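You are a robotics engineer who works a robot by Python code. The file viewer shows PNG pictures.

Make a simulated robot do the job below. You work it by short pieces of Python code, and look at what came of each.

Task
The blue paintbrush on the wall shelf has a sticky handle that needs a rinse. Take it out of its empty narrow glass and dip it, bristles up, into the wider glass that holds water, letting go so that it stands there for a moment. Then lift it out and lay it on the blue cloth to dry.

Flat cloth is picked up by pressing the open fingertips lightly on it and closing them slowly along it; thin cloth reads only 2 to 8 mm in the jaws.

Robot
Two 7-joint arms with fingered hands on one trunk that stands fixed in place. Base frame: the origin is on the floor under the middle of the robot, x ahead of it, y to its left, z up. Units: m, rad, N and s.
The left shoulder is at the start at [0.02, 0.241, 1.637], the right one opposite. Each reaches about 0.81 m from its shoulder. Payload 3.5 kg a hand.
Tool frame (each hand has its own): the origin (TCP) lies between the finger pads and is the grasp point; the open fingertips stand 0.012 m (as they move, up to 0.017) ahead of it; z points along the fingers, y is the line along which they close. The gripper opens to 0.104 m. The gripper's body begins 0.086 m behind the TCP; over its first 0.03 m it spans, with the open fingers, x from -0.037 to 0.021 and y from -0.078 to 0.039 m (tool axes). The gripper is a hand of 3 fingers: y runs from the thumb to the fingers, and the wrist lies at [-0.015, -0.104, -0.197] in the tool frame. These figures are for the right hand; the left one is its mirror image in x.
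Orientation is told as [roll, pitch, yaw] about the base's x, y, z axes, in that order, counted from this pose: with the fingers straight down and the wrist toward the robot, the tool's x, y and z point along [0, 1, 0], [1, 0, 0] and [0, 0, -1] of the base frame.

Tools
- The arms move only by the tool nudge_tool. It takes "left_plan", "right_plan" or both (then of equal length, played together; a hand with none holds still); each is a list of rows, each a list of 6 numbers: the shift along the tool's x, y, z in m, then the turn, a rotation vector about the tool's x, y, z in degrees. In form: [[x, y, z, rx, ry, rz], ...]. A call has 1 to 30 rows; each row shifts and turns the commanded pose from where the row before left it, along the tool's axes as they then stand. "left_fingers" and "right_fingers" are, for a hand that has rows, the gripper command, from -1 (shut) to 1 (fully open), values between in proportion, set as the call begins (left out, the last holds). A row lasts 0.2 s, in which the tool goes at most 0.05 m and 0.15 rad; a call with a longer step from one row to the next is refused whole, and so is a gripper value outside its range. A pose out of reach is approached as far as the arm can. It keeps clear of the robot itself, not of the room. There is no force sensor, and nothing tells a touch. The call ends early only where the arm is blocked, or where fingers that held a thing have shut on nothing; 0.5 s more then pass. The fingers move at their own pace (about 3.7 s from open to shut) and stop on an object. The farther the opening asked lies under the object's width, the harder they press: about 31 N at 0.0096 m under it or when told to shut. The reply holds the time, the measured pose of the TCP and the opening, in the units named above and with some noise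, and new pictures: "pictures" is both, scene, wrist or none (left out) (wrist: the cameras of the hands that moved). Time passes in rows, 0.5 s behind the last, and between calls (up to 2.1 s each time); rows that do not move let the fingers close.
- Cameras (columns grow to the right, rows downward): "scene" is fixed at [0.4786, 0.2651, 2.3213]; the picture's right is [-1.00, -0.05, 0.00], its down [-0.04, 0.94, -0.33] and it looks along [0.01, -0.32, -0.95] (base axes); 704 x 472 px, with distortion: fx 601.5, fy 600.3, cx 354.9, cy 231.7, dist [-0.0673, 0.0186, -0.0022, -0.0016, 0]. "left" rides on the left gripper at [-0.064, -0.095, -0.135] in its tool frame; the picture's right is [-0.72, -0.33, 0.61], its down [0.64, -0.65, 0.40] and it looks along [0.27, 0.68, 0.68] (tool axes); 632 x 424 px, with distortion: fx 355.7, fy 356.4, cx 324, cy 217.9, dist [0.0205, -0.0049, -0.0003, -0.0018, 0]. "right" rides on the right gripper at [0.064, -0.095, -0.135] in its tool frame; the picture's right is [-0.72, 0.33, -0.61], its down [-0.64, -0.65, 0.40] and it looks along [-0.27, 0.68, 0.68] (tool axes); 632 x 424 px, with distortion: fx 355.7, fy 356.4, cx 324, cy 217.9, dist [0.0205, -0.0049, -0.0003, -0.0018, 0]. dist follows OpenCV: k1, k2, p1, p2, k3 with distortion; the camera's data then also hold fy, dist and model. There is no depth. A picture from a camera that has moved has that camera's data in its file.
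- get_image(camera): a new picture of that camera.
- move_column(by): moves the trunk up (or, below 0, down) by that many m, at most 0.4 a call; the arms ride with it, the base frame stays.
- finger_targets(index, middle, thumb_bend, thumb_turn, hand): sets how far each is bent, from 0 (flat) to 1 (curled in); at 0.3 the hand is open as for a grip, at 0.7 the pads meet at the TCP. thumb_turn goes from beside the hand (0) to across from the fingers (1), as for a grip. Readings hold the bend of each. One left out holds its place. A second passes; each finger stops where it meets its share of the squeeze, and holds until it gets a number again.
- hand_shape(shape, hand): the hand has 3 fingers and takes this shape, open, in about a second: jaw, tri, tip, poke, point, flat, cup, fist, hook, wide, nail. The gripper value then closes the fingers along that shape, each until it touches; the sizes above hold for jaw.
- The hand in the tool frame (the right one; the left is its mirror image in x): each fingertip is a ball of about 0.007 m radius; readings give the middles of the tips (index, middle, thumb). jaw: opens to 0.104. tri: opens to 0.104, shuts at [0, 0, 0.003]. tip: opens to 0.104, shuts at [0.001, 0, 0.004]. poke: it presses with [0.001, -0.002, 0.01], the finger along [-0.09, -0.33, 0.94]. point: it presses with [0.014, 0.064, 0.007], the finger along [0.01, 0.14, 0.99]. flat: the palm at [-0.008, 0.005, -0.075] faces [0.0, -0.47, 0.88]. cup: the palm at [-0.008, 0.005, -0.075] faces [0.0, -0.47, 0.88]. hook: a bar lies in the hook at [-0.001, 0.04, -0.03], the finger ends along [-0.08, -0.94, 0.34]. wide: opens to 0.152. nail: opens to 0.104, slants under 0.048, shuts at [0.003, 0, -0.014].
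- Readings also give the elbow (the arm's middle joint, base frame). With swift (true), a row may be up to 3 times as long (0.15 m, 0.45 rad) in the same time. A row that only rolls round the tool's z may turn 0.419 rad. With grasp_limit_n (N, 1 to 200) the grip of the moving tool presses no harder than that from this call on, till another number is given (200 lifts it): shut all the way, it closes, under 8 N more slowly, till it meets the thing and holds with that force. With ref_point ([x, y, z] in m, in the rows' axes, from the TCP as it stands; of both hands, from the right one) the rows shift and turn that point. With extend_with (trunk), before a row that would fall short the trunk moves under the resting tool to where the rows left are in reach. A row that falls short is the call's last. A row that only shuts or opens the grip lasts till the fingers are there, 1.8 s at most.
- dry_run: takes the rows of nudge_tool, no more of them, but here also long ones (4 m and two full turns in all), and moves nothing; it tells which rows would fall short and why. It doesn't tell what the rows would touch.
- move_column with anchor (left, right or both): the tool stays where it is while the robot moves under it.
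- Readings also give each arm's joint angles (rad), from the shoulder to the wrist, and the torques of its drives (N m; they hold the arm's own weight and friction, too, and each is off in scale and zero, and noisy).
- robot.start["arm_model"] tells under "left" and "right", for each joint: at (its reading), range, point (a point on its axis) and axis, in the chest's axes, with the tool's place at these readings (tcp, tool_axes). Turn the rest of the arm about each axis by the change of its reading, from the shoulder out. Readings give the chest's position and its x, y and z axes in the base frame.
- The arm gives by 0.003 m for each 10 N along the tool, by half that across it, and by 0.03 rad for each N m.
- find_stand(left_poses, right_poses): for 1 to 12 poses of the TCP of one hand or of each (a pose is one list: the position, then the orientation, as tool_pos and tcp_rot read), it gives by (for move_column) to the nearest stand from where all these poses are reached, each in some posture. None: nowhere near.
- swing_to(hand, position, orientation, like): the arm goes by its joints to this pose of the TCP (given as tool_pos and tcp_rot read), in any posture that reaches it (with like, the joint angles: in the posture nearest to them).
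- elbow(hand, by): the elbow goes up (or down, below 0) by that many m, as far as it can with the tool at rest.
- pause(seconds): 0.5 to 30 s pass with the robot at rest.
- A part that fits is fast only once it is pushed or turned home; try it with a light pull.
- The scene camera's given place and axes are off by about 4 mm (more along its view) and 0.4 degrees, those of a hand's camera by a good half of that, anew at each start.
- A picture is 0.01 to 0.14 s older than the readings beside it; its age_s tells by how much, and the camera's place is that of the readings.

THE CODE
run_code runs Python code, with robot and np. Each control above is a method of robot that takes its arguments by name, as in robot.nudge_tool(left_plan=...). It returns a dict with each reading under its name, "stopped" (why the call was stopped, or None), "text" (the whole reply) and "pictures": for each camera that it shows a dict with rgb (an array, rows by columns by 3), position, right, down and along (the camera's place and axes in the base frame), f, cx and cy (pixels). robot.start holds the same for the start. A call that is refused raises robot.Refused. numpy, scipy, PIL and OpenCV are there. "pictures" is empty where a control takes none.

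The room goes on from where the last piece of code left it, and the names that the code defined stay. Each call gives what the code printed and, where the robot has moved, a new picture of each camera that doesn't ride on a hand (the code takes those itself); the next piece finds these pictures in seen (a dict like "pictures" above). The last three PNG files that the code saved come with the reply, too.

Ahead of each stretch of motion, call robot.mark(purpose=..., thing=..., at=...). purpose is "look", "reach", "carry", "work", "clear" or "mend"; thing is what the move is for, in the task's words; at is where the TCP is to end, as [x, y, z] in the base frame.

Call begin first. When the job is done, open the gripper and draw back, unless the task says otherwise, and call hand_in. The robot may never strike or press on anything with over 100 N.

Request:
begin()

```text
The code runs in /workdir/runs/start0.
t: 0.0
left_tool_pos: [0.3426, 0.2245, 1.7552]
left_tcp_rot: [-0.001, -0.002, 0.002]
left_gripper_width: 0.1037
left_shape: jaw
left_bend: [0.3, 0.3, 0.3, 0.97]
left_fingertips: [[-0.0066, 0.0585, 0.0034], [0.0105, 0.0586, 0.0045], [-0.0002, -0.0591, 0.0021]]
left_joint angles: [2.3, 0.881, -1.271, 1.906, 1.749, -1.895, 1.065]
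left_joint torques: [8.31, -2.77, 4.52, -2.97, -0.29, 0.28, 0.14]
left_elbow: [0.1714, 0.4545, 1.7864]
right_tool_pos: [0.388, -0.13, 1.7311]
right_tcp_rot: [0.0, 0.0, 0.0]
right_gripper_width: 0.1034
right_shape: jaw
right_bend: [0.3, 0.3, 0.3, 0.97]
right_fingertips: [[0.0057, 0.0581, 0.0028], [-0.0108, 0.0594, 0.0035], [-0.0004, -0.0588, 0.0016]]
right_joint angles: [2.009, 0.532, -1.052, 1.808, 1.482, -2.009, 1.21]
right_joint torques: [15.13, -0.87, 2.72, -2.28, -0.56, 0.35, 0.02]
right_elbow: [0.262, -0.372, 1.767]
trunk travel left (down, up): [-0.731, 0.023]
chest position: [-0.0006, 0.0004, 1.6377]
chest axes: [[1.0, 0.0, 0.0], [0.0, 1.0, 0.0], [0.0, 0.0, 1.0]]
at 0 s; pictures: scene
```

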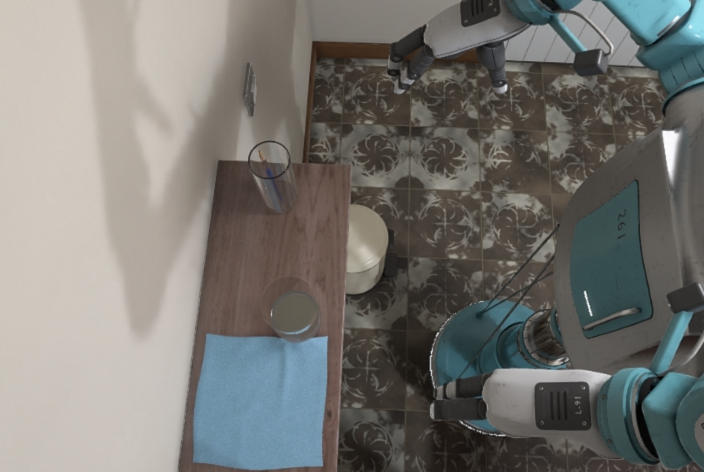

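```python
from PIL import Image
import cv2, json
print(robot.start.keys())
print(robot.start['arm_model'])
pics={}
for c in ['scene','left','right']:
    r=robot.get_image(camera=c)
    p=r['pictures'][c]; pics[c]=p
    print(c,{k:v for k,v in p.items() if k!='rgb'})
Image.fromarray(pics['left']['rgb']).resize((1264,848),Image.LANCZOS).save('l.png')
Image.fromarray(pics['right']['rgb']).resize((1264,848),Image.LANCZOS).save('r.png')
Image.fromarray(pics['scene']['rgb']).crop((170,110,400,370)).resize((920,1040),Image.LANCZOS).save('s.png')
```

```text
dict_keys(['stopped', 'text', 't', 'left_tool_pos', 'left_tcp_rot', 'left_gripper_width', 'left_shape', 'left_bend', 'left_fingertips', 'left_joint angles', 'left_joint torques', 'left_elbow', 'right_tool_pos', 'right_tcp_rot', 'right_gripper_width', 'right_shape', 'right_bend', 'right_fingertips', 'right_joint angles', 'right_joint torques', 'right_elbow', 'trunk travel left (down, up)', 'chest position', 'chest axes', 'pictures', 'arm_model'])
{'left': {'at': [2.30087, 0.88139, -1.27008, 1.90625, 1.74969, -1.89543, 1.06448], 'range': [[-1.15192, 2.96706], [-0.40143, 2.56563], [-2.56563, 2.56563], [0.03491, 2.51327], [-2.86234, 2.86234], [-2.00713, 2.00713], [-3.00197, 3.00197]], 'point': [[0.02, 0.1735, 0.0], [0.02, 0.2405, 0.0], [0.0629, 0.3103, 0.0384], [0.173, 0.4558, 0.1484], [0.2049, 0.3972, 0.2141], [0.2382, 0.2406, 0.315], [0.2713, 0.2405, 0.2711]], 'axis': [[0.0, -1.0, 0.0], [-0.6669, 0.0, 0.7451], [-0.4739, -0.7717, -0.4242], [0.8073, -0.1884, -0.5592], [-0.176, 0.8277, -0.5329], [-0.6979, -0.4867, -0.5254], [-0.6018, 0.0008, 0.7986]], 'slides': [False, False, False, False, False, False, False], 'tcp': [0.3427, 0.2252, 0.1178], 'tool_axes': [[-0.001, 1.0, -0.0018], [1.0, 0.001, 0.0], [0.0, -0.0018, -1.0]]}, 'right':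 {'at': [2.00852, 0.53145, -1.05278, 1.80764, 1.48144, -2.00887, 1.20934], 'range': [[-1.15192, 2.96706], [-0.40143, 2.56563], [-2.56563, 2.56563], [0.03491, 2.51327], [-2.86234, 2.86234], [-2.00713, 2.00713], [-3.00197, 3.00197]], 'point': [[0.02, -0.1735, 0.0], [0.02, -0.2405, 0.0], [0.0906, -0.2864, 0.0331], [0.2609, -0.3719, 0.1284], [0.284, -0.3055, 0.1903], [0.2841, -0.1452, 0.291], [0.3172, -0.1452, 0.247]], 'axis': [[0.0, -1.0, 0.0], [0.4238, 0.0, -0.9057], [0.7808, -0.5068, 0.3654], [-0.5955, -0.4269, 0.6805], [0.0004, 0.8469, 0.5317], [0.7469, -0.3538, 0.5629], [0.6019, 0.0001, -0.7986]], 'slides': [False, False, False, False, False, False, False], 'tcp': [0.3886, -0.1301, 0.0937], 'tool_axes': [[0.0, 1.0, 0.0001], [1.0, 0.0, 0.0001], [0.0001, 0.0001, -1.0]]}}
scene {'position': array([0.4786, 0.2651, 2.3213]), 'right': array([-0.999 , -0.0453,  0.    ]), 'down': array([-0.0428,  0.9447, -0.3253]), 'along': array([ 0.0147, -0.3249, -0.9456]), 'f': 601.5, 'cx': 354.9, 'cy': 231.7, 'fy': 600.3, 'dist': array([-0.0673,  0.0186, -0.0022, -0.0016,  0.    ]), 'model': 'radial', 'age_s': 0.02}
left {'position': array([0.2472, 0.1623, 1.8903]), 'right': array([-0.3265, -0.7203, -0.612 ]), 'down': array([-0.6534,  0.6399, -0.4044]), 'along': array([ 0.683 ,  0.2678, -0.6796]), 'f': 355.7, 'cx': 324.0, 'cy': 217.9, 'fy': 356.4, 'dist': array([ 0.0205, -0.0049, -0.0003, -0.0018,  0.    ]), 'model': 'radial', 'age_s': 0.041}
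right {'position': array([ 0.2945, -0.0656,  1.8664]), 'right': array([ 0.3253, -0.719 ,  0.6141]), 'down': array([-0.6532, -0.6405, -0.4039]), 'along': array([ 0.6838, -0.2697, -0.678 ]), 'f': 355.7, 'cx': 324.0, 'cy': 217.9, 'fy': 356.4, 'dist': array([ 0.0205, -0.0049, -0.0003, -0.0018,  0.    ]), 'model': 'radial', 'age_s': 0.039}
at 0 s; pictures: l.png, r.png, s.png
```

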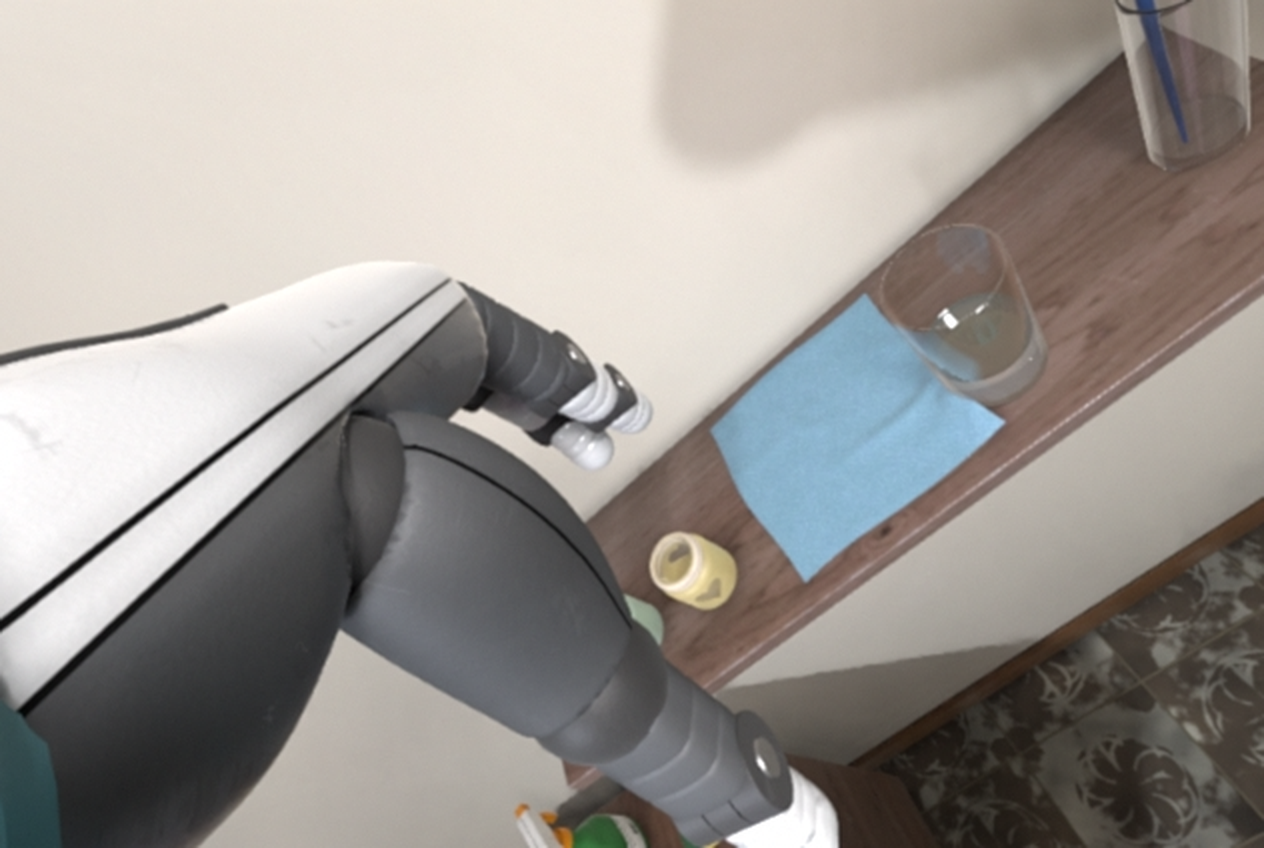

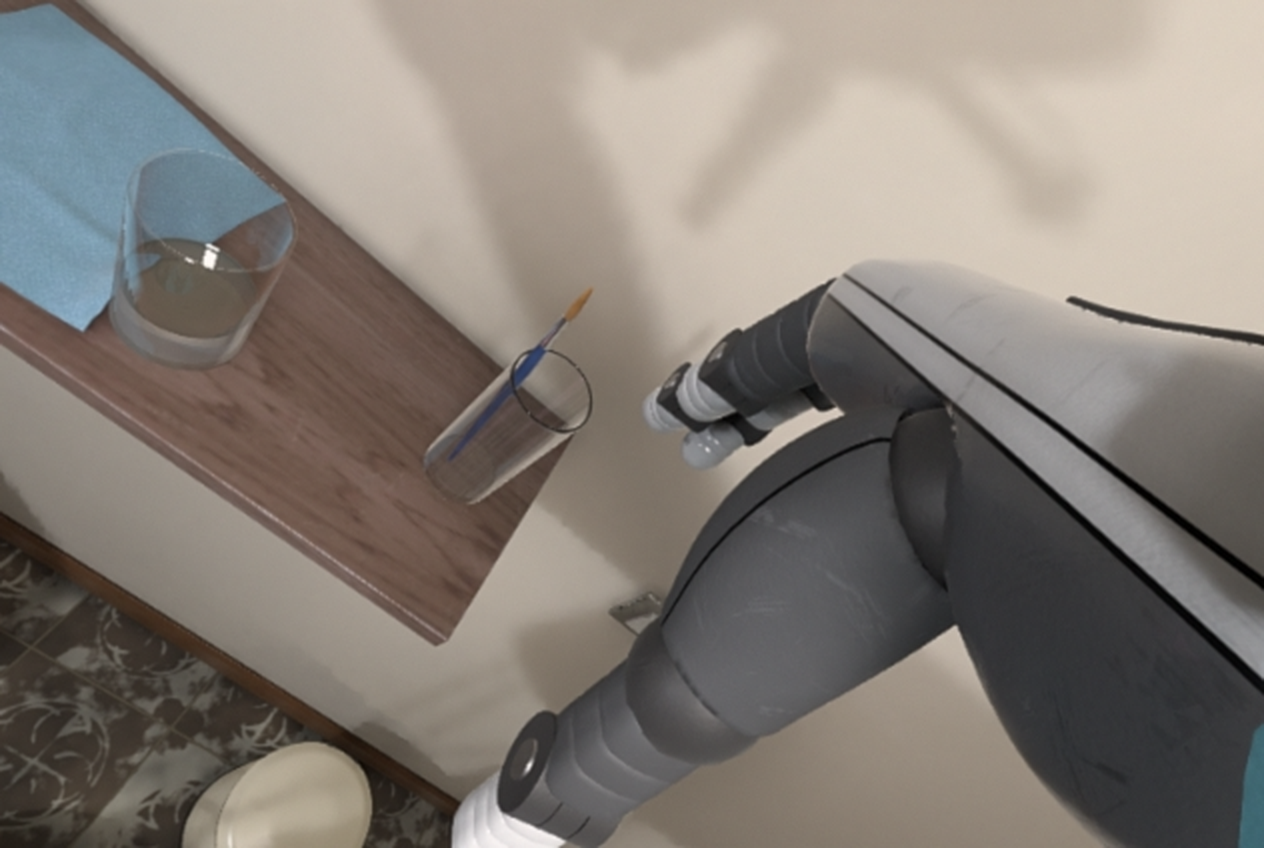

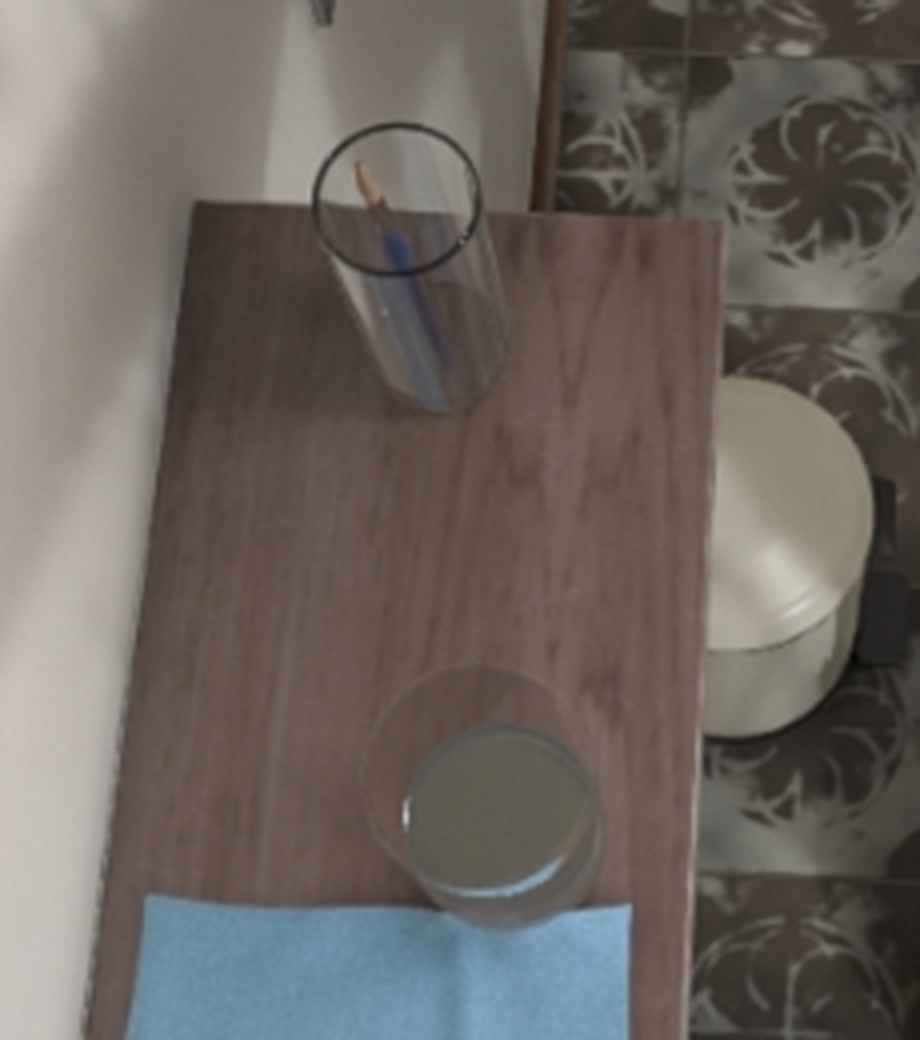

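```python
from scipy.spatial.transform import Rotation as Rot
from scipy.optimize import least_squares
def K(p): return np.array([[p['f'],0,p['cx']],[0,p['fy'],p['cy']],[0,0,1.]])
def Rc(p):
    R=np.array([p['right'],p['down'],p['along']],float).T
    u,s,vt=np.linalg.svd(R); return u@vt
def ray(p,uv):
    n=cv2.undistortPoints(np.array([[uv]],float),K(p),np.array(p['dist'],float))[0,0]
    d=Rc(p)@np.array([n[0],n[1],1]); return np.array(p['position'],float),d/np.linalg.norm(d)
def proj(p,X):
    X=np.atleast_2d(np.array(X,float)); Xc=(X-p['position'])@Rc(p)
    return cv2.projectPoints(Xc,np.zeros(3),np.zeros(3),K(p),np.array(p['dist'],float))[0][:,0]
def tri(obs):
    A=np.zeros((3,3));b=np.zeros(3)
    for p,uv in obs:
        o,d=ray(p,uv);M=np.eye(3)-np.outer(d,d);A+=M;b+=M@o
    X=np.linalg.solve(A,b)
    return X,[np.round(proj(p,X)[0]-uv,1) for p,uv in obs]
def onz(p,uv,z):
    o,d=ray(p,uv); return o+d*(z-o[2])/d[2]
def avg(c,n=6):
    ps=[robot.get_image(camera=c)['pictures'][c] for i in range(n)]
    p=dict(ps[0]); p['rgb']=np.mean([q['rgb'] for q in ps],0).round().astype(np.uint8)
    for k in ['position','right','down','along']: p[k]=np.mean([q[k] for q in ps],0)
    return p
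def zoom(p,box,s,name,pts=None,lines=None,gain=1):
    x0,y0,x1,y1=box
    im=np.array(Image.fromarray(p['rgb']).crop(box).resize(((x1-x0)*s,(y1-y0)*s),Image.BICUBIC))
    im=np.ascontiguousarray(np.clip(im*float(gain),0,255).astype(np.uint8))
    T=lambda q:(int(round((q[0]+.5-x0)*s)),int(round((q[1]+.5-y0)*s)))
    step=10 if s>=5 else 20 if s>=3 else 50
    for x in range((x0//step+1)*step,x1,step):
        X=T((x,0))[0];cv2.line(im,(X,0),(X,8),(255,0,0),1);cv2.putText(im,str(x),(X-12,20),0,.4,(255,0,0),1)
    for y in range((y0//step+1)*step,y1,step):
        Y=T((0,y))[1];cv2.line(im,(0,Y),(8,Y),(255,0,0),1);cv2.putText(im,str(y),(10,Y+4),0,.4,(255,0,0),1)
    if pts is not None:
        for q in proj(p,pts): cv2.circle(im,T(q),1,(0,255,0),-1)
    Image.fromarray(im).save(name)
P0={c:avg(c) for c in ['scene','left','right']}
for c in P0: print(P0[c]['position'],P0[c]['along'])
zoom(P0['right'],(200,130,320,260),8,'r.png')
zoom(P0['scene'],(235,130,315,220),11,'s.png')
zoom(P0['left'],(420,0,632,220),5,'l.png')
```

```text
[0.4786 0.2651 2.3213] [ 0.0147 -0.3249 -0.9456]
[0.2472 0.1623 1.8903] [ 0.683   0.2678 -0.6796]
[ 0.2945 -0.0656  1.8664] [ 0.6838 -0.2697 -0.678 ]
at 0 s; pictures: r.png, s.png, l.png
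```

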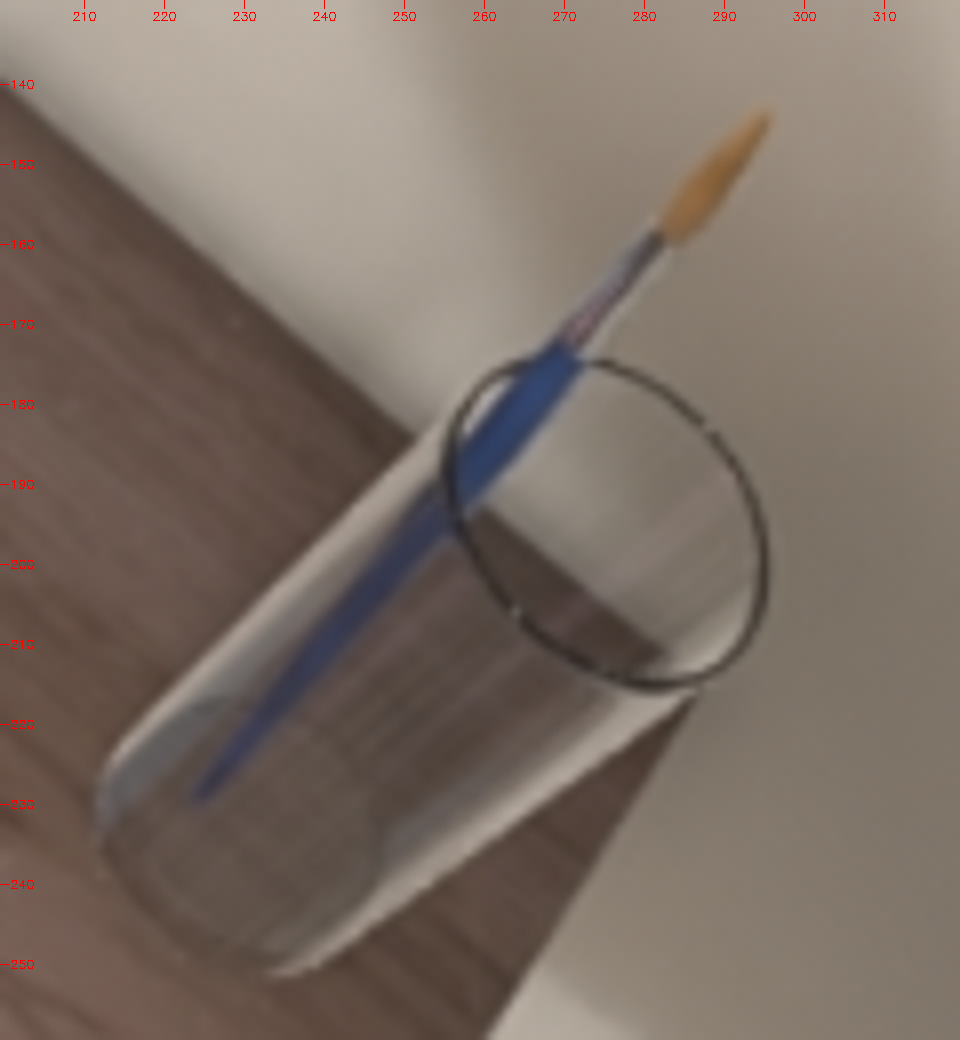

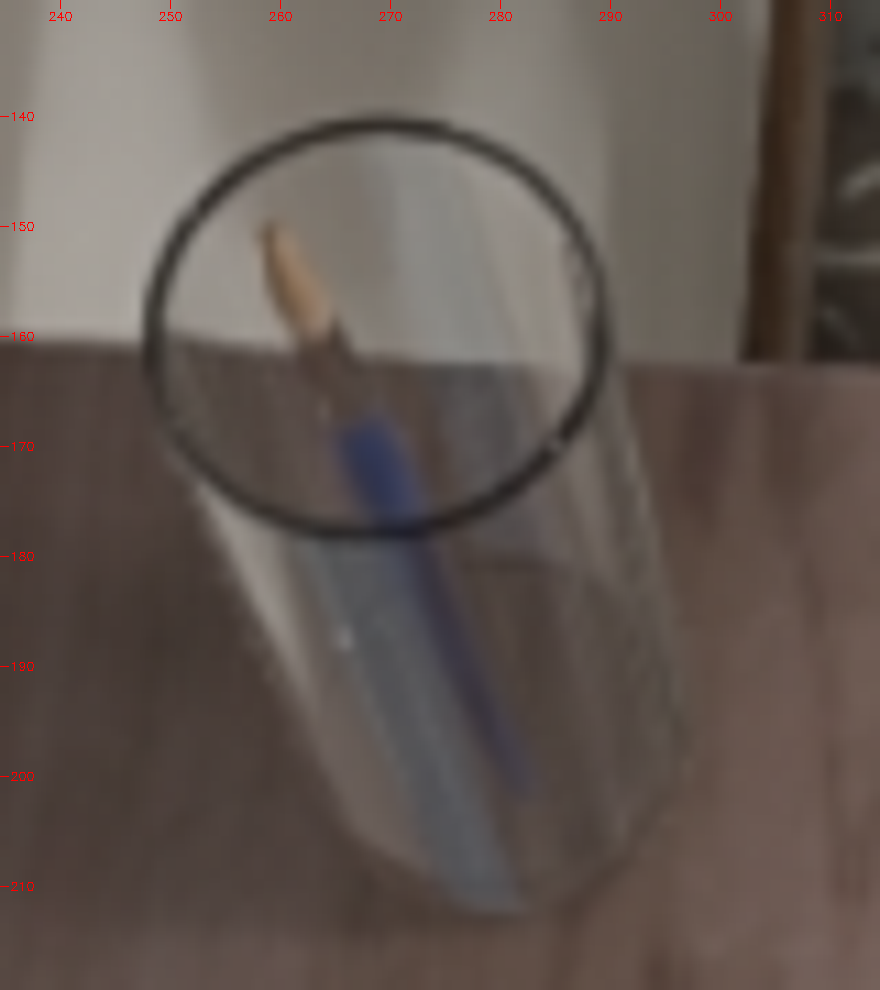

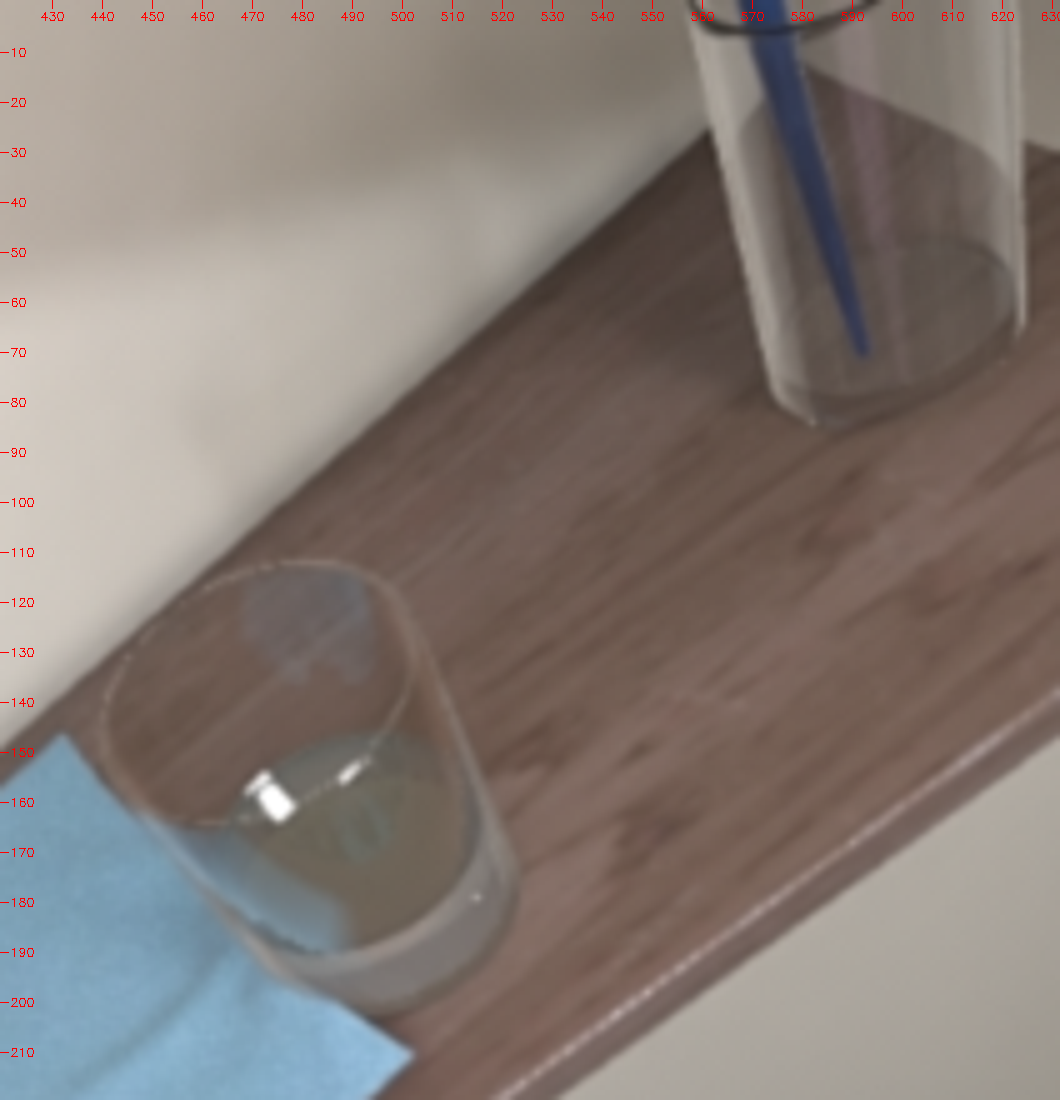

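```python
S,L,R=P0['scene'],P0['left'],P0['right']
print('tip',tri([(S,(258.8,149.7)),(R,(295.6,143.2))]))
print('bristle base',tri([(S,(263.3,160)),(R,(282.5,158.5))]))
print('ferrule base',tri([(S,(267.5,168.5)),(R,(270.5,173))]))
print('butt',tri([(S,(282,201.5)),(R,(224,229.8)),(L,(592.3,71))]))
print('cloth near-right',tri([(S,(327.3,335.8)),(R,(42,164.5)),(L,(502.3,210.6))]))
print('cloth far-right',tri([(S,(206.3,333.2)),(R,(143,100)),(L,(432,146))]))
print('cloth near-left',tri([(S,(322.5,466)),(L,(403.5,290))]))
print('cloth far-left',tri([(S,(193,461)),(L,(355,215.5)),(R,(26,2))]))
print('shelf corner',tri([(S,(350.3,165)),(R,(222.5,318.5))]))
print('shelf corner back',tri([(S,(218,159.8)),(R,(288,214))]))
zoom(R,(30,55,170,200),7,'r.png')
zoom(S,(250,265,340,355),11,'s.png',gain=1.5)
```

```text
tip (array([ 0.62436588, -0.09619674,  1.59796496]), [array([-0.5, -1.8]), array([-2.1, -0.4])])
bristle base (array([ 0.62336539, -0.09738869,  1.56639072]), [array([-0.8, -2.5]), array([-2.9, -0.5])])
ferrule base (array([ 0.62230123, -0.09966064,  1.534464  ]), [array([-0.9, -2.6]), array([-3. , -0.4])])
butt (array([ 0.61929639, -0.11480166,  1.37510976]), [array([ 0.2, -3.4]), array([-0.9, -0.7]), array([-2.2,  2.8])])
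cloth near-right (array([0.53069329, 0.10987028, 1.3698914 ]), [array([-0.8, -3. ]), array([-1.8,  0.3]), array([-2. ,  1.7])])
cloth far-right (array([0.72454205, 0.11328893, 1.36496897]), [array([-0.7, -3.7]), array([-1. , -0.6]), array([-1.2,  2.2])])
cloth near-left (array([0.52709995, 0.30616145, 1.36062081]), [array([-1.1, -3.2]), array([-1.6,  2.5])])
cloth far-left (array([0.72306755, 0.30996528, 1.36248954]), [array([-1.2, -2.6]), array([-0.9,  0.9]), array([-1.8, -0.1])])
shelf corner (array([ 0.5084721 , -0.19322322,  1.35598157]), [array([-0.6, -1.3]), array([-1.7,  0. ])])
shelf corner back (array([ 0.74243732, -0.19188211,  1.36234709]), [array([-0.7, -2.2]), array([-2.1, -0.3])])
at 0 s; pictures: r.png, s.png
```

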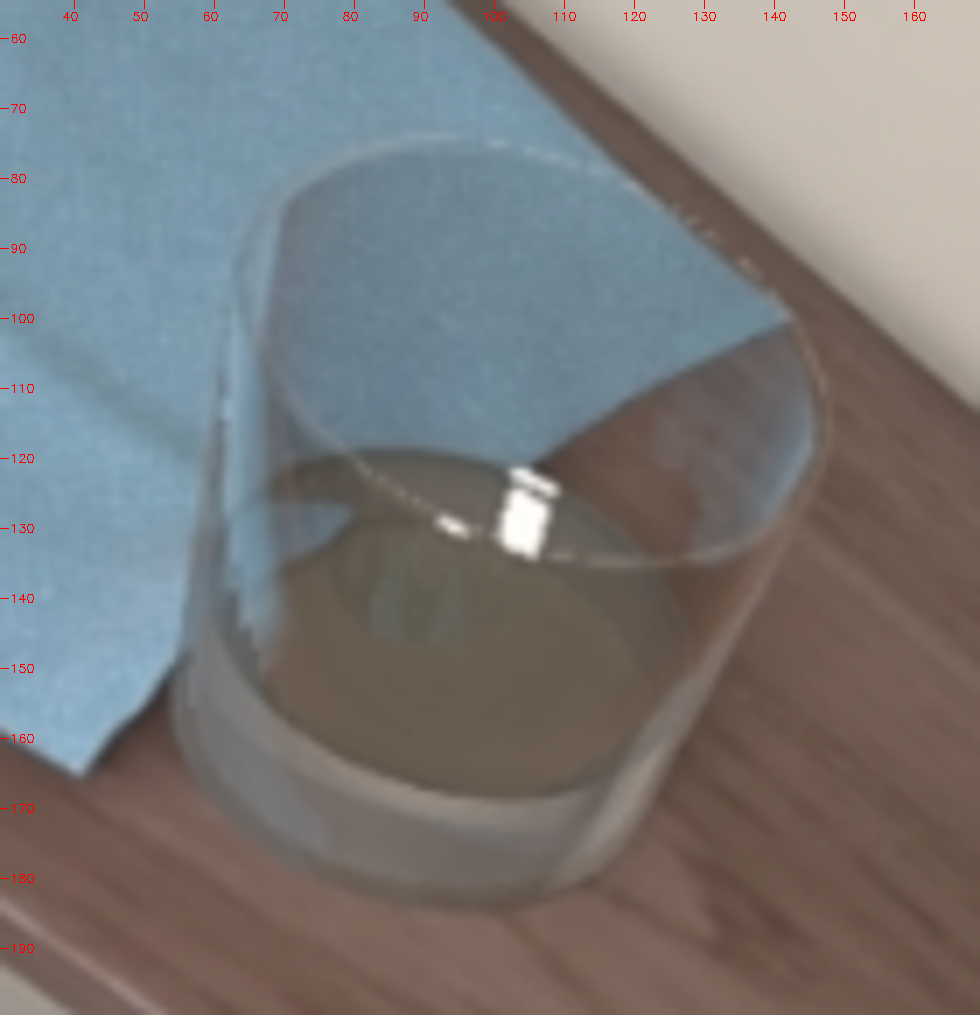

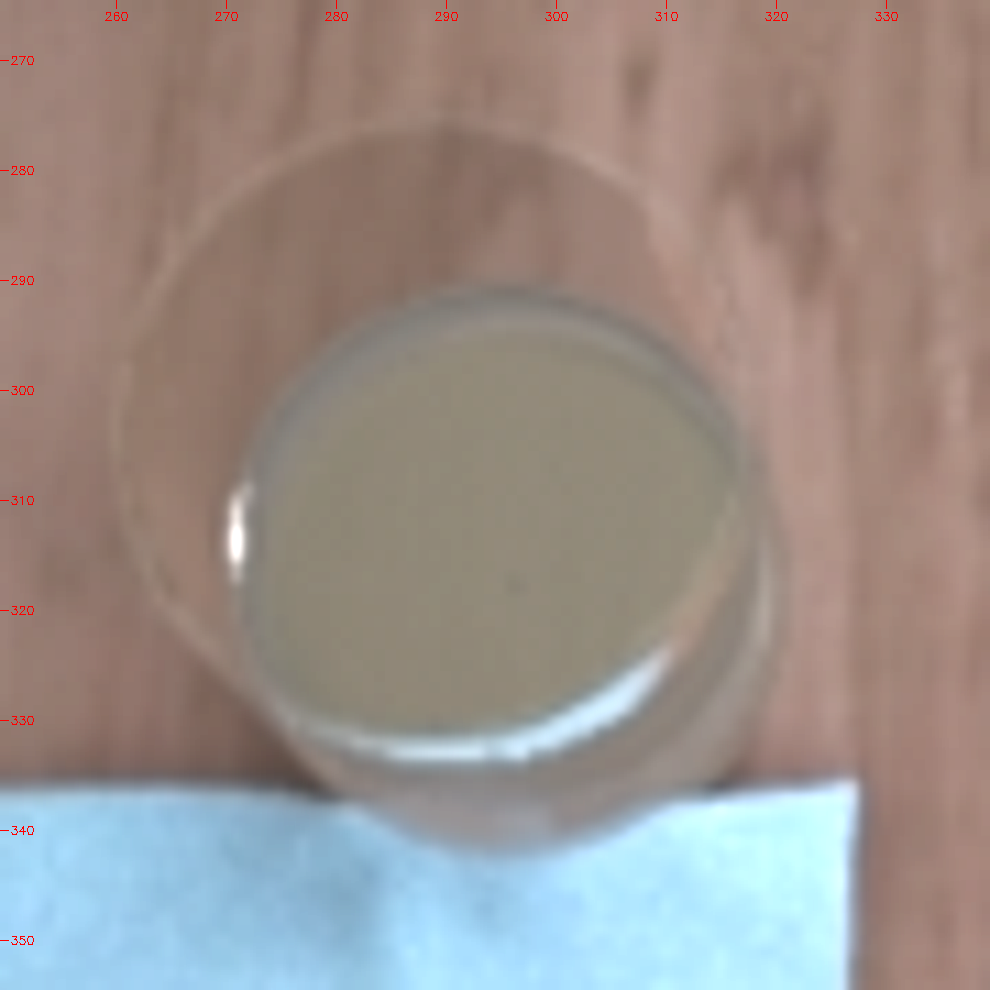

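```python
S['cam']='scene';L['cam']='left';R['cam']='right'
PT={'tip':[(S,(258.8,149.7)),(R,(295.6,143.2))],
'bb':[(S,(263.3,160)),(R,(282.5,158.5))],
'fb':[(S,(267.5,168.5)),(R,(270.5,173))],
'butt':[(S,(282,201.5)),(R,(224,229.8)),(L,(592.3,71))],
'c1':[(S,(327.3,335.6)),(R,(41,165.3)),(L,(502.3,210.6))],
'c2':[(S,(206.3,333.2)),(R,(143,100)),(L,(432,146))],
'c3':[(S,(322.5,466)),(L,(403.5,290))],
'c4':[(S,(193,461)),(L,(355,215.5)),(R,(26,2))],
's1':[(S,(350.3,165)),(R,(222.5,318.5))],
's2':[(S,(218,159.8)),(R,(288,214))]}
CI={'nrim':([(S,[(269,140.8),(248.3,160),(289.3,159),(268,178),(254,147),(283,146),(284.5,170.5),(253,172.5)]),
 (R,[(255.5,188),(259,178),(275,174.8),(287.5,182.7),(295,200),(292,211),(282,215.2),(264,206)]),
 (L,[(560,3),(570,6),(585,4),(594,0.5)])],[.62,-.12,1.52,.03]),
'wrim':([(S,[(290,275.7),(260,304),(268,284),(305,280.5),(266,322.5),(290,333),(311,322.5)]),
 (R,[(95,74),(120,81),(137,92.7),(147.5,113),(120,135),(94,129.6),(83,122.5),(63.5,93),(72,79.5)]),
 (L,[(480,112),(440.5,143),(455,121),(460,164.5),(490,154),(502,130),(496,117)])],[.58,.07,1.46,.043])}
def corr(p,d):
    q=dict(p);R0=Rc(p);R1=R0@Rot.from_rotvec(d[3:]).as_matrix()
    q['position']=np.array(p['position'])+R0@d[:3];q['right'],q['down'],q['along']=R1.T;return q
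cams=['scene','left','right']
sig={'scene':np.array([.003,.003,.006]+[np.radians(.3)]*3),'left':np.array([.002,.002,.003]+[np.radians(.2)]*3)};sig['right']=sig['left']
def circ(c,n=60):
    a=np.linspace(0,2*np.pi,n,endpoint=False);return np.c_[c[0]+c[3]*np.cos(a),c[1]+c[3]*np.sin(a),np.full(n,c[2])]
def BA(PT,CI):
    pn=list(PT);cn=list(CI)
    x0=np.r_[np.zeros(18),np.concatenate([tri(PT[k])[0] for k in pn]),np.concatenate([CI[k][1] for k in cn])]
    def un(x):
        D={c:x[6*i:6*i+6] for i,c in enumerate(cams)}
        X={k:x[18+3*i:21+3*i] for i,k in enumerate(pn)};o=18+3*len(pn)
        C={k:x[o+4*i:o+4*i+4] for i,k in enumerate(cn)};return D,X,C
    def f(x):
        D,X,C=un(x);r=[D[c]/sig[c] for c in cams];cache={}
        def cp(p):
            if id(p) not in cache: cache[id(p)]=corr(p,D[p['cam']])
            return cache[id(p)]
        for k in pn:
            for p,uv in PT[k]: r.append((proj(cp(p),X[k])[0]-uv)/.7)
        for k in cn:
            for p,uvs in CI[k][0]:
                q=proj(cp(p),circ(C[k],120));e=np.roll(q,-1,0)-q;e/=np.linalg.norm(e,axis=1)[:,None];m=(q+np.roll(q,-1,0))/2
                for uv in uvs:
                    i=np.argmin(np.linalg.norm(m-uv,axis=1));v=uv-q[i];r.append([(v[0]*e[i,1]-v[1]*e[i,0])/.7])
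        zs=np.array([X[k][2] for k in ['c1','c2','c3','c4']]);zt=np.array([X[k][2] for k in ['s1','s2']])
        a=np.r_[zs-.003,zt];r.append((a-a.mean())/.002)
        return np.concatenate(r)
    s=least_squares(f,x0,x_scale=.003,loss='soft_l1');print('cost',s.cost,len(s.fun));return un(s.x)
D,X,C=BA(PT,CI)
np.set_printoptions(precision=4,suppress=True)
for d in (D,X,C):
    for k in d: print(k,d[k])
Sc,Lc,Rcc=[corr(p,D[p['cam']]) for p in (S,L,R)]
zs=(X['s1'][2]+X['s2'][2])/2
w=C['wrim'];n=C['nrim']
pts=np.r_[circ(w),circ(n),circ([w[0],w[1],zs,.039]),circ([n[0],n[1],zs,.029]),circ([w[0],w[1],zs+.03,.038])]
zoom(Rcc,(30,55,320,260),4,'r.png',pts)
zoom(Lc,(420,0,632,220),5,'l.png',pts)
zoom(Sc,(230,130,340,350),5,'s.png',pts)
```

```text
cost 10.682240146721089 115
scene [ 0.0002 -0.0025  0.0018  0.0045  0.0003  0.0022]
left [-0.0011  0.0005  0.0013 -0.001  -0.0004  0.0013]
right [ 0.      0.0004 -0.0001  0.0016 -0.0009 -0.0008]
tip [ 0.6221 -0.0978  1.6018]
bb [ 0.621  -0.0992  1.5708]
fb [ 0.6198 -0.1014  1.5394]
butt [ 0.6186 -0.1157  1.3768]
c1 [0.5295 0.1085 1.3718]
c2 [0.7218 0.1117 1.3692]
c3 [0.5251 0.3023 1.3691]
c4 [0.7193 0.3058 1.3689]
s1 [ 0.506  -0.1928  1.3666]
s2 [ 0.7397 -0.1935  1.3676]
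nrim [ 0.6239 -0.128   1.5129  0.0308]
wrim [0.5798 0.084  1.4891 0.0408]
at 0 s; pictures: r.png, l.png, s.png
```

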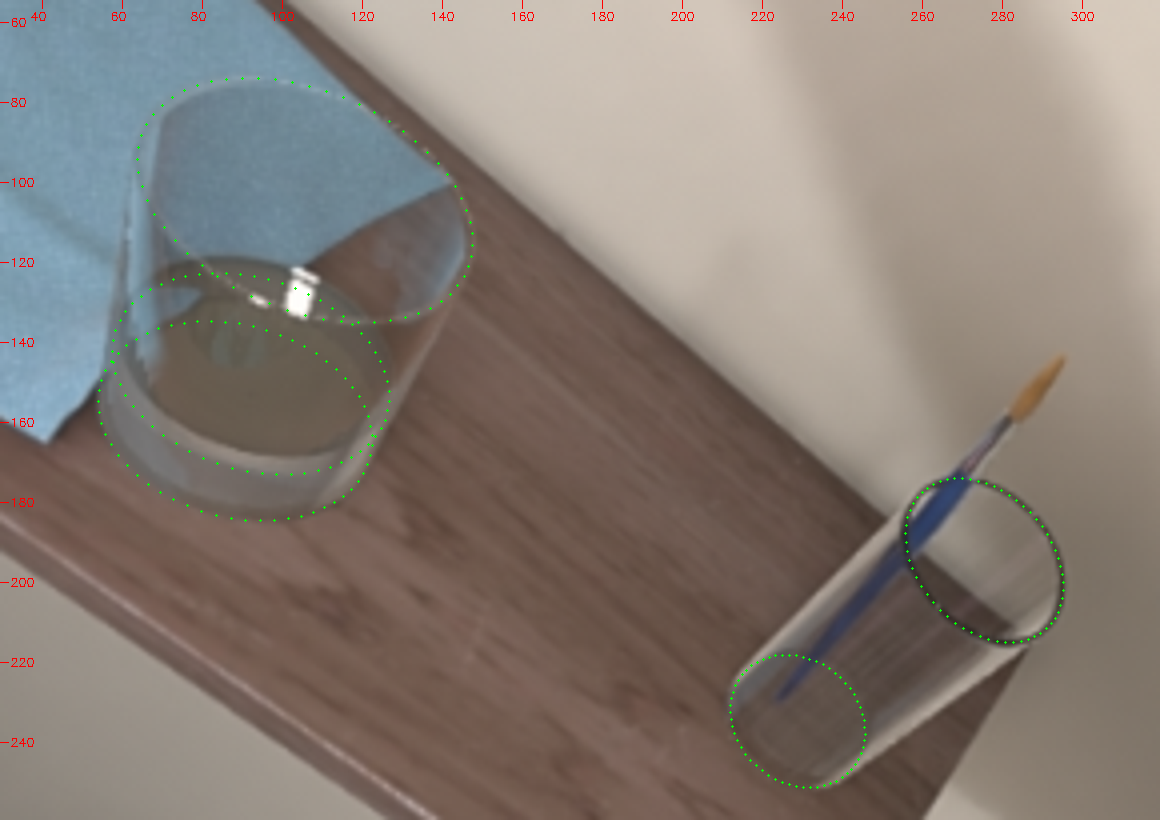

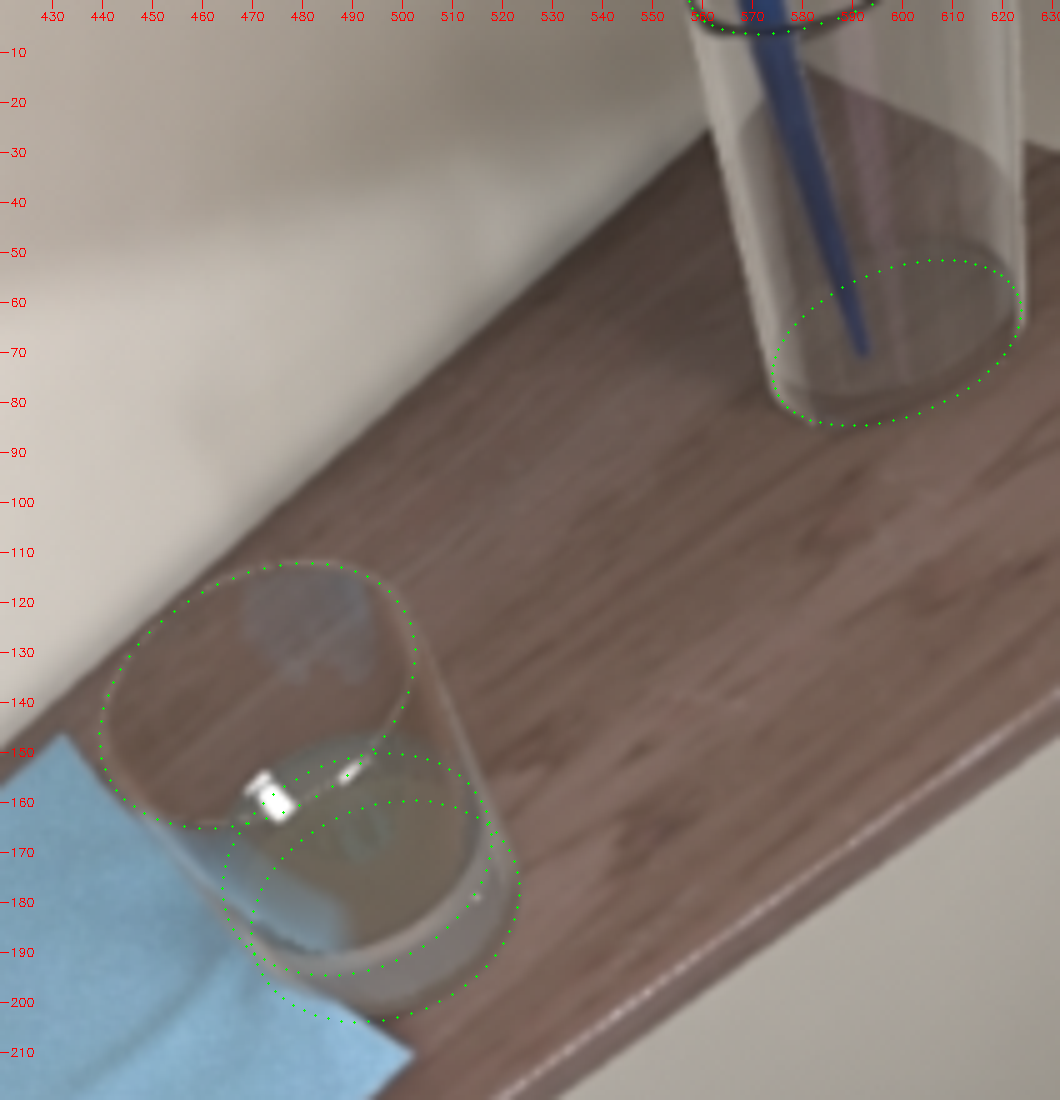

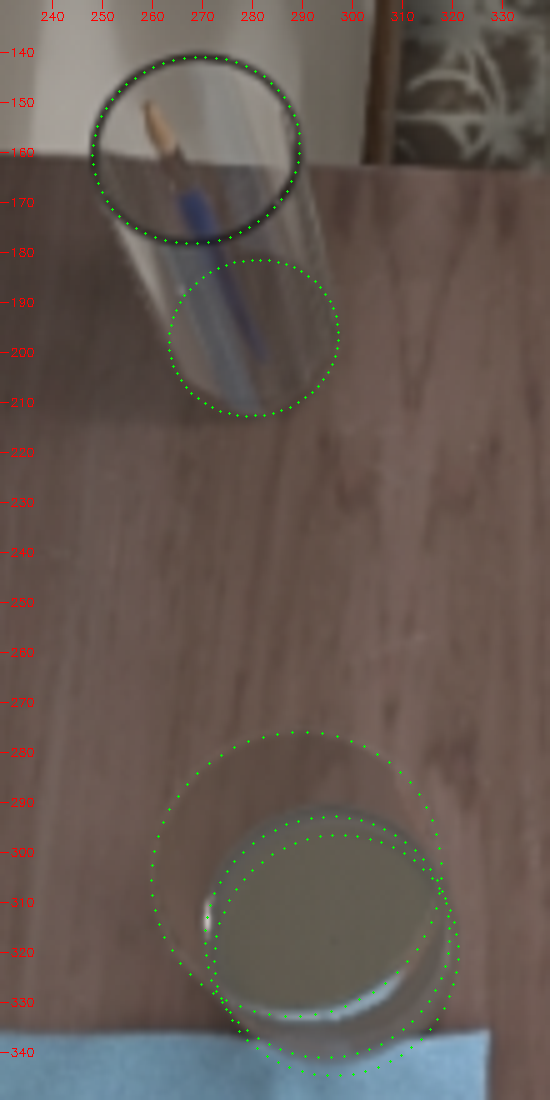

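```python
R0=np.array([[0,1,0],[1,0,0],[0,0,-1.]]).T
def rpy2R(r): return Rot.from_euler('xyz',r).as_matrix()@R0
def R2rpy(Rm): return Rot.from_matrix(Rm@R0.T).as_euler('xyz')
U=lambda v:np.array(v,float)/np.linalg.norm(v)
def frame(x,zh):
    x=U(x);z=U(np.array(zh,float)-x*np.dot(x,zh));return np.c_[x,np.cross(z,x),z]
hd=lambda a:np.array([np.cos(np.radians(a)),np.sin(np.radians(a)),0])
up=np.array([0,0,1.])
def rows_of(start,poses):
    p,Rm=start;out=[]
    for q,Q in poses:
        out.append([float(v) for v in np.r_[Rm.T@(q-p),Rot.from_matrix(Rm.T@Q).as_rotvec(degrees=True)]]);p,Rm=q,Q
    return out
AM=robot.start['arm_model']['right'];chest=np.array([0,0,1.6375])
def FK(q):
    Rm=np.eye(3);t=np.zeros(3);pts=[]
    for i in range(7):
        a=U(AM['axis'][i]);p=np.array(AM['point'][i]);pts.append(Rm@p+t+chest)
        Q=Rot.from_rotvec(a*(q[i]-AM['at'][i])).as_matrix();t=t+Rm@(p-Q@p);Rm=Rm@Q
    return Rm@AM['tcp']+t+chest,Rm@np.array(AM['tool_axes']).T,np.array(pts)
lo,hi=np.array(AM['range']).T
def IK(p,Q,q0):
    def f(q):
        a,b,_=FK(q);return np.r_[(a-p)*10,Rot.from_matrix(Q.T@b).as_rotvec()*2,(q-q0)*.02]
    s=least_squares(f,np.clip(q0,lo+1e-3,hi-1e-3),bounds=(lo,hi));return s.x,np.linalg.norm(s.fun[:3])/10
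cmd=(np.array([0.3883,-0.130,1.7312]),R0.copy())
bax=U(X['tip']-X['butt']);G=X['fb']+bax*0.016
print(bax,G,np.linalg.norm(G-X['butt']))
Rg=frame(bax,hd(35))
W=C['wrim'][:3].copy()
lean=np.radians(21);a2=50
ax2=up*np.cos(lean)+hd(a2)*np.sin(lean);Rw=frame(ax2,hd(a2))
b2=np.array([W[0],W[1],1.377])-hd(a2)*0.009
for yaw,cx_,cy_ in [(45,.622,.208),(30,.622,.208),(55,.622,.208)]:
    Rl=rpy2R([0,0,np.radians(yaw)]);Lp=np.array([cx_,cy_,1.383])+Rl[:,0]*0.066
    path=[(G-Rg[:,2]*.07,Rg),(G,Rg),(G+up*.16,Rg),(np.array([W[0],W[1],1.70]),frame(up,hd(a2))),(b2+ax2*.179,Rw),(np.array([W[0]+.03,W[1]+.04,1.68]),Rw),(Lp+up*.17,Rl),(Lp,Rl)]
    print(yaw,Lp,robot.dry_run(right_plan=rows_of(cmd,path))['text'])
    q=np.array(AM['at'])
    for p,Q in path:
        q,e=IK(p,Q,q);print(q.round(2),round(e,4),FK(q)[2][3],FK(q)[2][5])
```

```text
[0.0156 0.0792 0.9967] [ 0.6201 -0.1002  1.5554] 0.17920658476092757
45 [0.5753 0.2547 1.383 ] right hand would fall short: row 7, 8 (row 7: joint 2 at its end (1 is at the shoulder); short by 0.055 m and 0.541 rad; no clear posture reaches the last pose from here; with extend_with the robot looks for a place from which the rows are in reach)
right fingertips at the last pose, as now bent (base frame): [[0.612, 0.3, 1.38], [0.625, 0.288, 1.379], [0.534, 0.213, 1.381]]
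[ 0.96  0.72 -1.16  2.09 -0.33 -1.28  2.85] 0.0 [ 0.2261 -0.4197  1.5064] [ 0.3409 -0.1682  1.5502]
[ 1.03  0.53 -1.18  1.8  -0.34 -1.19  2.85] 0.0 [ 0.2608 -0.3688  1.5058] [ 0.3983 -0.1283  1.546 ]
[ 1.34  0.49 -1.05  1.83  0.03 -1.33  2.6 ] 0.0 [ 0.294  -0.3598  1.588 ] [ 0.3983 -0.1283  1.706 ]
[ 1.33  0.12 -1.14  1.68 -0.07 -1.26  2.7 ] 0.0 [ 0.3167 -0.2523  1.5776] [0.3729 0.0001 1.685 ]
[ 1.26 -0.02 -1.28  1.35  0.04 -1.18  2.55] 0.0 [ 0.3093 -0.2075  1.5539] [0.4133 0.0482 1.6008]
[ 1.5  -0.06 -1.13  1.33  0.26 -1.32  2.38] 0.0 [ 0.3197 -0.1969  1.6289] [0.4078 0.046  1.7366]
[ 1.76 -0.4  -1.56  0.55  1.55 -0.86  0.24] 0.0396 [ 0.2818 -0.0963  1.6871] [0.4629 0.1142 1.7222]
[ 1.41 -0.4  -1.57  0.56  1.24 -0.68  0.29] 0.0417 [ 0.2829 -0.0963  1.5942] [0.4639 0.1151 1.5643]
30 [0.589  0.2652 1.383 ] right hand would fall short: row 7, 8 (row 7: joint 2 at its end (1 is at the shoulder); short by 0.071 m and 0.628 rad; no clear posture reaches the last pose from here; with extend_with the robot looks for a place from which the rows are in reach)
right fingertips at the last pose, as now bent (base frame): [[0.637, 0.299, 1.38], [0.646, 0.285, 1.379], [0.538, 0.235, 1.381]]
[ 0.96  0.72 -1.16  2.09 -0.33 -1.28  2.85] 0.0 [ 0.2261 -0.4197  1.5064] [ 0.3409 -0.1682  1.5502]
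[ 1.03  0.53 -1.18  1.8  -0.34 -1.19  2.85] 0.0 [ 0.2608 -0.3688  1.5058] [ 0.3983 -0.1283  1.546 ]
[ 1.34  0.49 -1.05  1.83  0.03 -1.33  2.6 ] 0.0 [ 0.294  -0.3598  1.588 ] [ 0.3983 -0.1283  1.706 ]
[ 1.33  0.12 -1.14  1.68 -0.07 -1.26  2.7 ] 0.0 [ 0.3167 -0.2523  1.5776] [0.3729 0.0001 1.685 ]
[ 1.26 -0.02 -1.28  1.35  0.04 -1.18  2.55] 0.0 [ 0.3093 -0.2075  1.5539] [0.4133 0.0482 1.6008]
[ 1.5  -0.06 -1.13  1.33  0.26 -1.32  2.38] 0.0 [ 0.3197 -0.1969  1.6289] [0.4078 0.046  1.7366]
[ 1.75 -0.4  -1.57  0.61  1.34 -0.88  0.62] 0.0502 [ 0.2822 -0.0963  1.6849] [0.4517 0.1243 1.716 ]
[ 1.39 -0.4  -1.57  0.61  0.98 -0.72  0.71] 0.0538 [ 0.2823 -0.0963  1.5908] [0.4526 0.1239 1.5606]
55 [0.5679 0.2459 1.383 ] right hand would fall short: row 7, 8 (row 7: joint 2 at its end (1 is at the shoulder); short by 0.049 m and 0.524 rad; no clear posture reaches the last pose from here; with extend_with the robot looks for a place from which the rows are in reach)
right fingertips at the last pose, as now bent (base frame): [[0.597, 0.297, 1.38], [0.611, 0.288, 1.379], [0.534, 0.197, 1.381]]
[ 0.96  0.72 -1.16  2.09 -0.33 -1.28  2.85] 0.0 [ 0.2261 -0.4197  1.5064] [ 0.3409 -0.1682  1.5502]
[ 1.03  0.53 -1.18  1.8  -0.34 -1.19  2.85] 0.0 [ 0.2608 -0.3688  1.5058] [ 0.3983 -0.1283  1.546 ]
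[ 1.34  0.49 -1.05  1.83  0.03 -1.33  2.6 ] 0.0 [ 0.294  -0.3598  1.588 ] [ 0.3983 -0.1283  1.706 ]
[ 1.33  0.12 -1.14  1.68 -0.07 -1.26  2.7 ] 0.0 [ 0.3167 -0.2523  1.5776] [0.3729 0.0001 1.685 ]
[ 1.26 -0.02 -1.28  1.35  0.04 -1.18  2.55] 0.0 [ 0.3093 -0.2075  1.5539] [0.4133 0.0482 1.6008]
[ 1.5  -0.06 -1.13  1.33  0.26 -1.32  2.38] 0.0 [ 0.3197 -0.1969  1.6289] [0.4078 0.046  1.7366]
[ 1.76 -0.4  -1.56  0.5   1.71 -0.88 -0.03] 0.0348 [ 0.2816 -0.0963  1.6879] [0.4726 0.1048 1.7258]
[ 1.42 -0.4  -1.57  0.51  1.44 -0.68 -0.02] 0.036 [ 0.2833 -0.0963  1.5966] [0.4738 0.1066 1.5669]
at 0 s; pictures: scene
```

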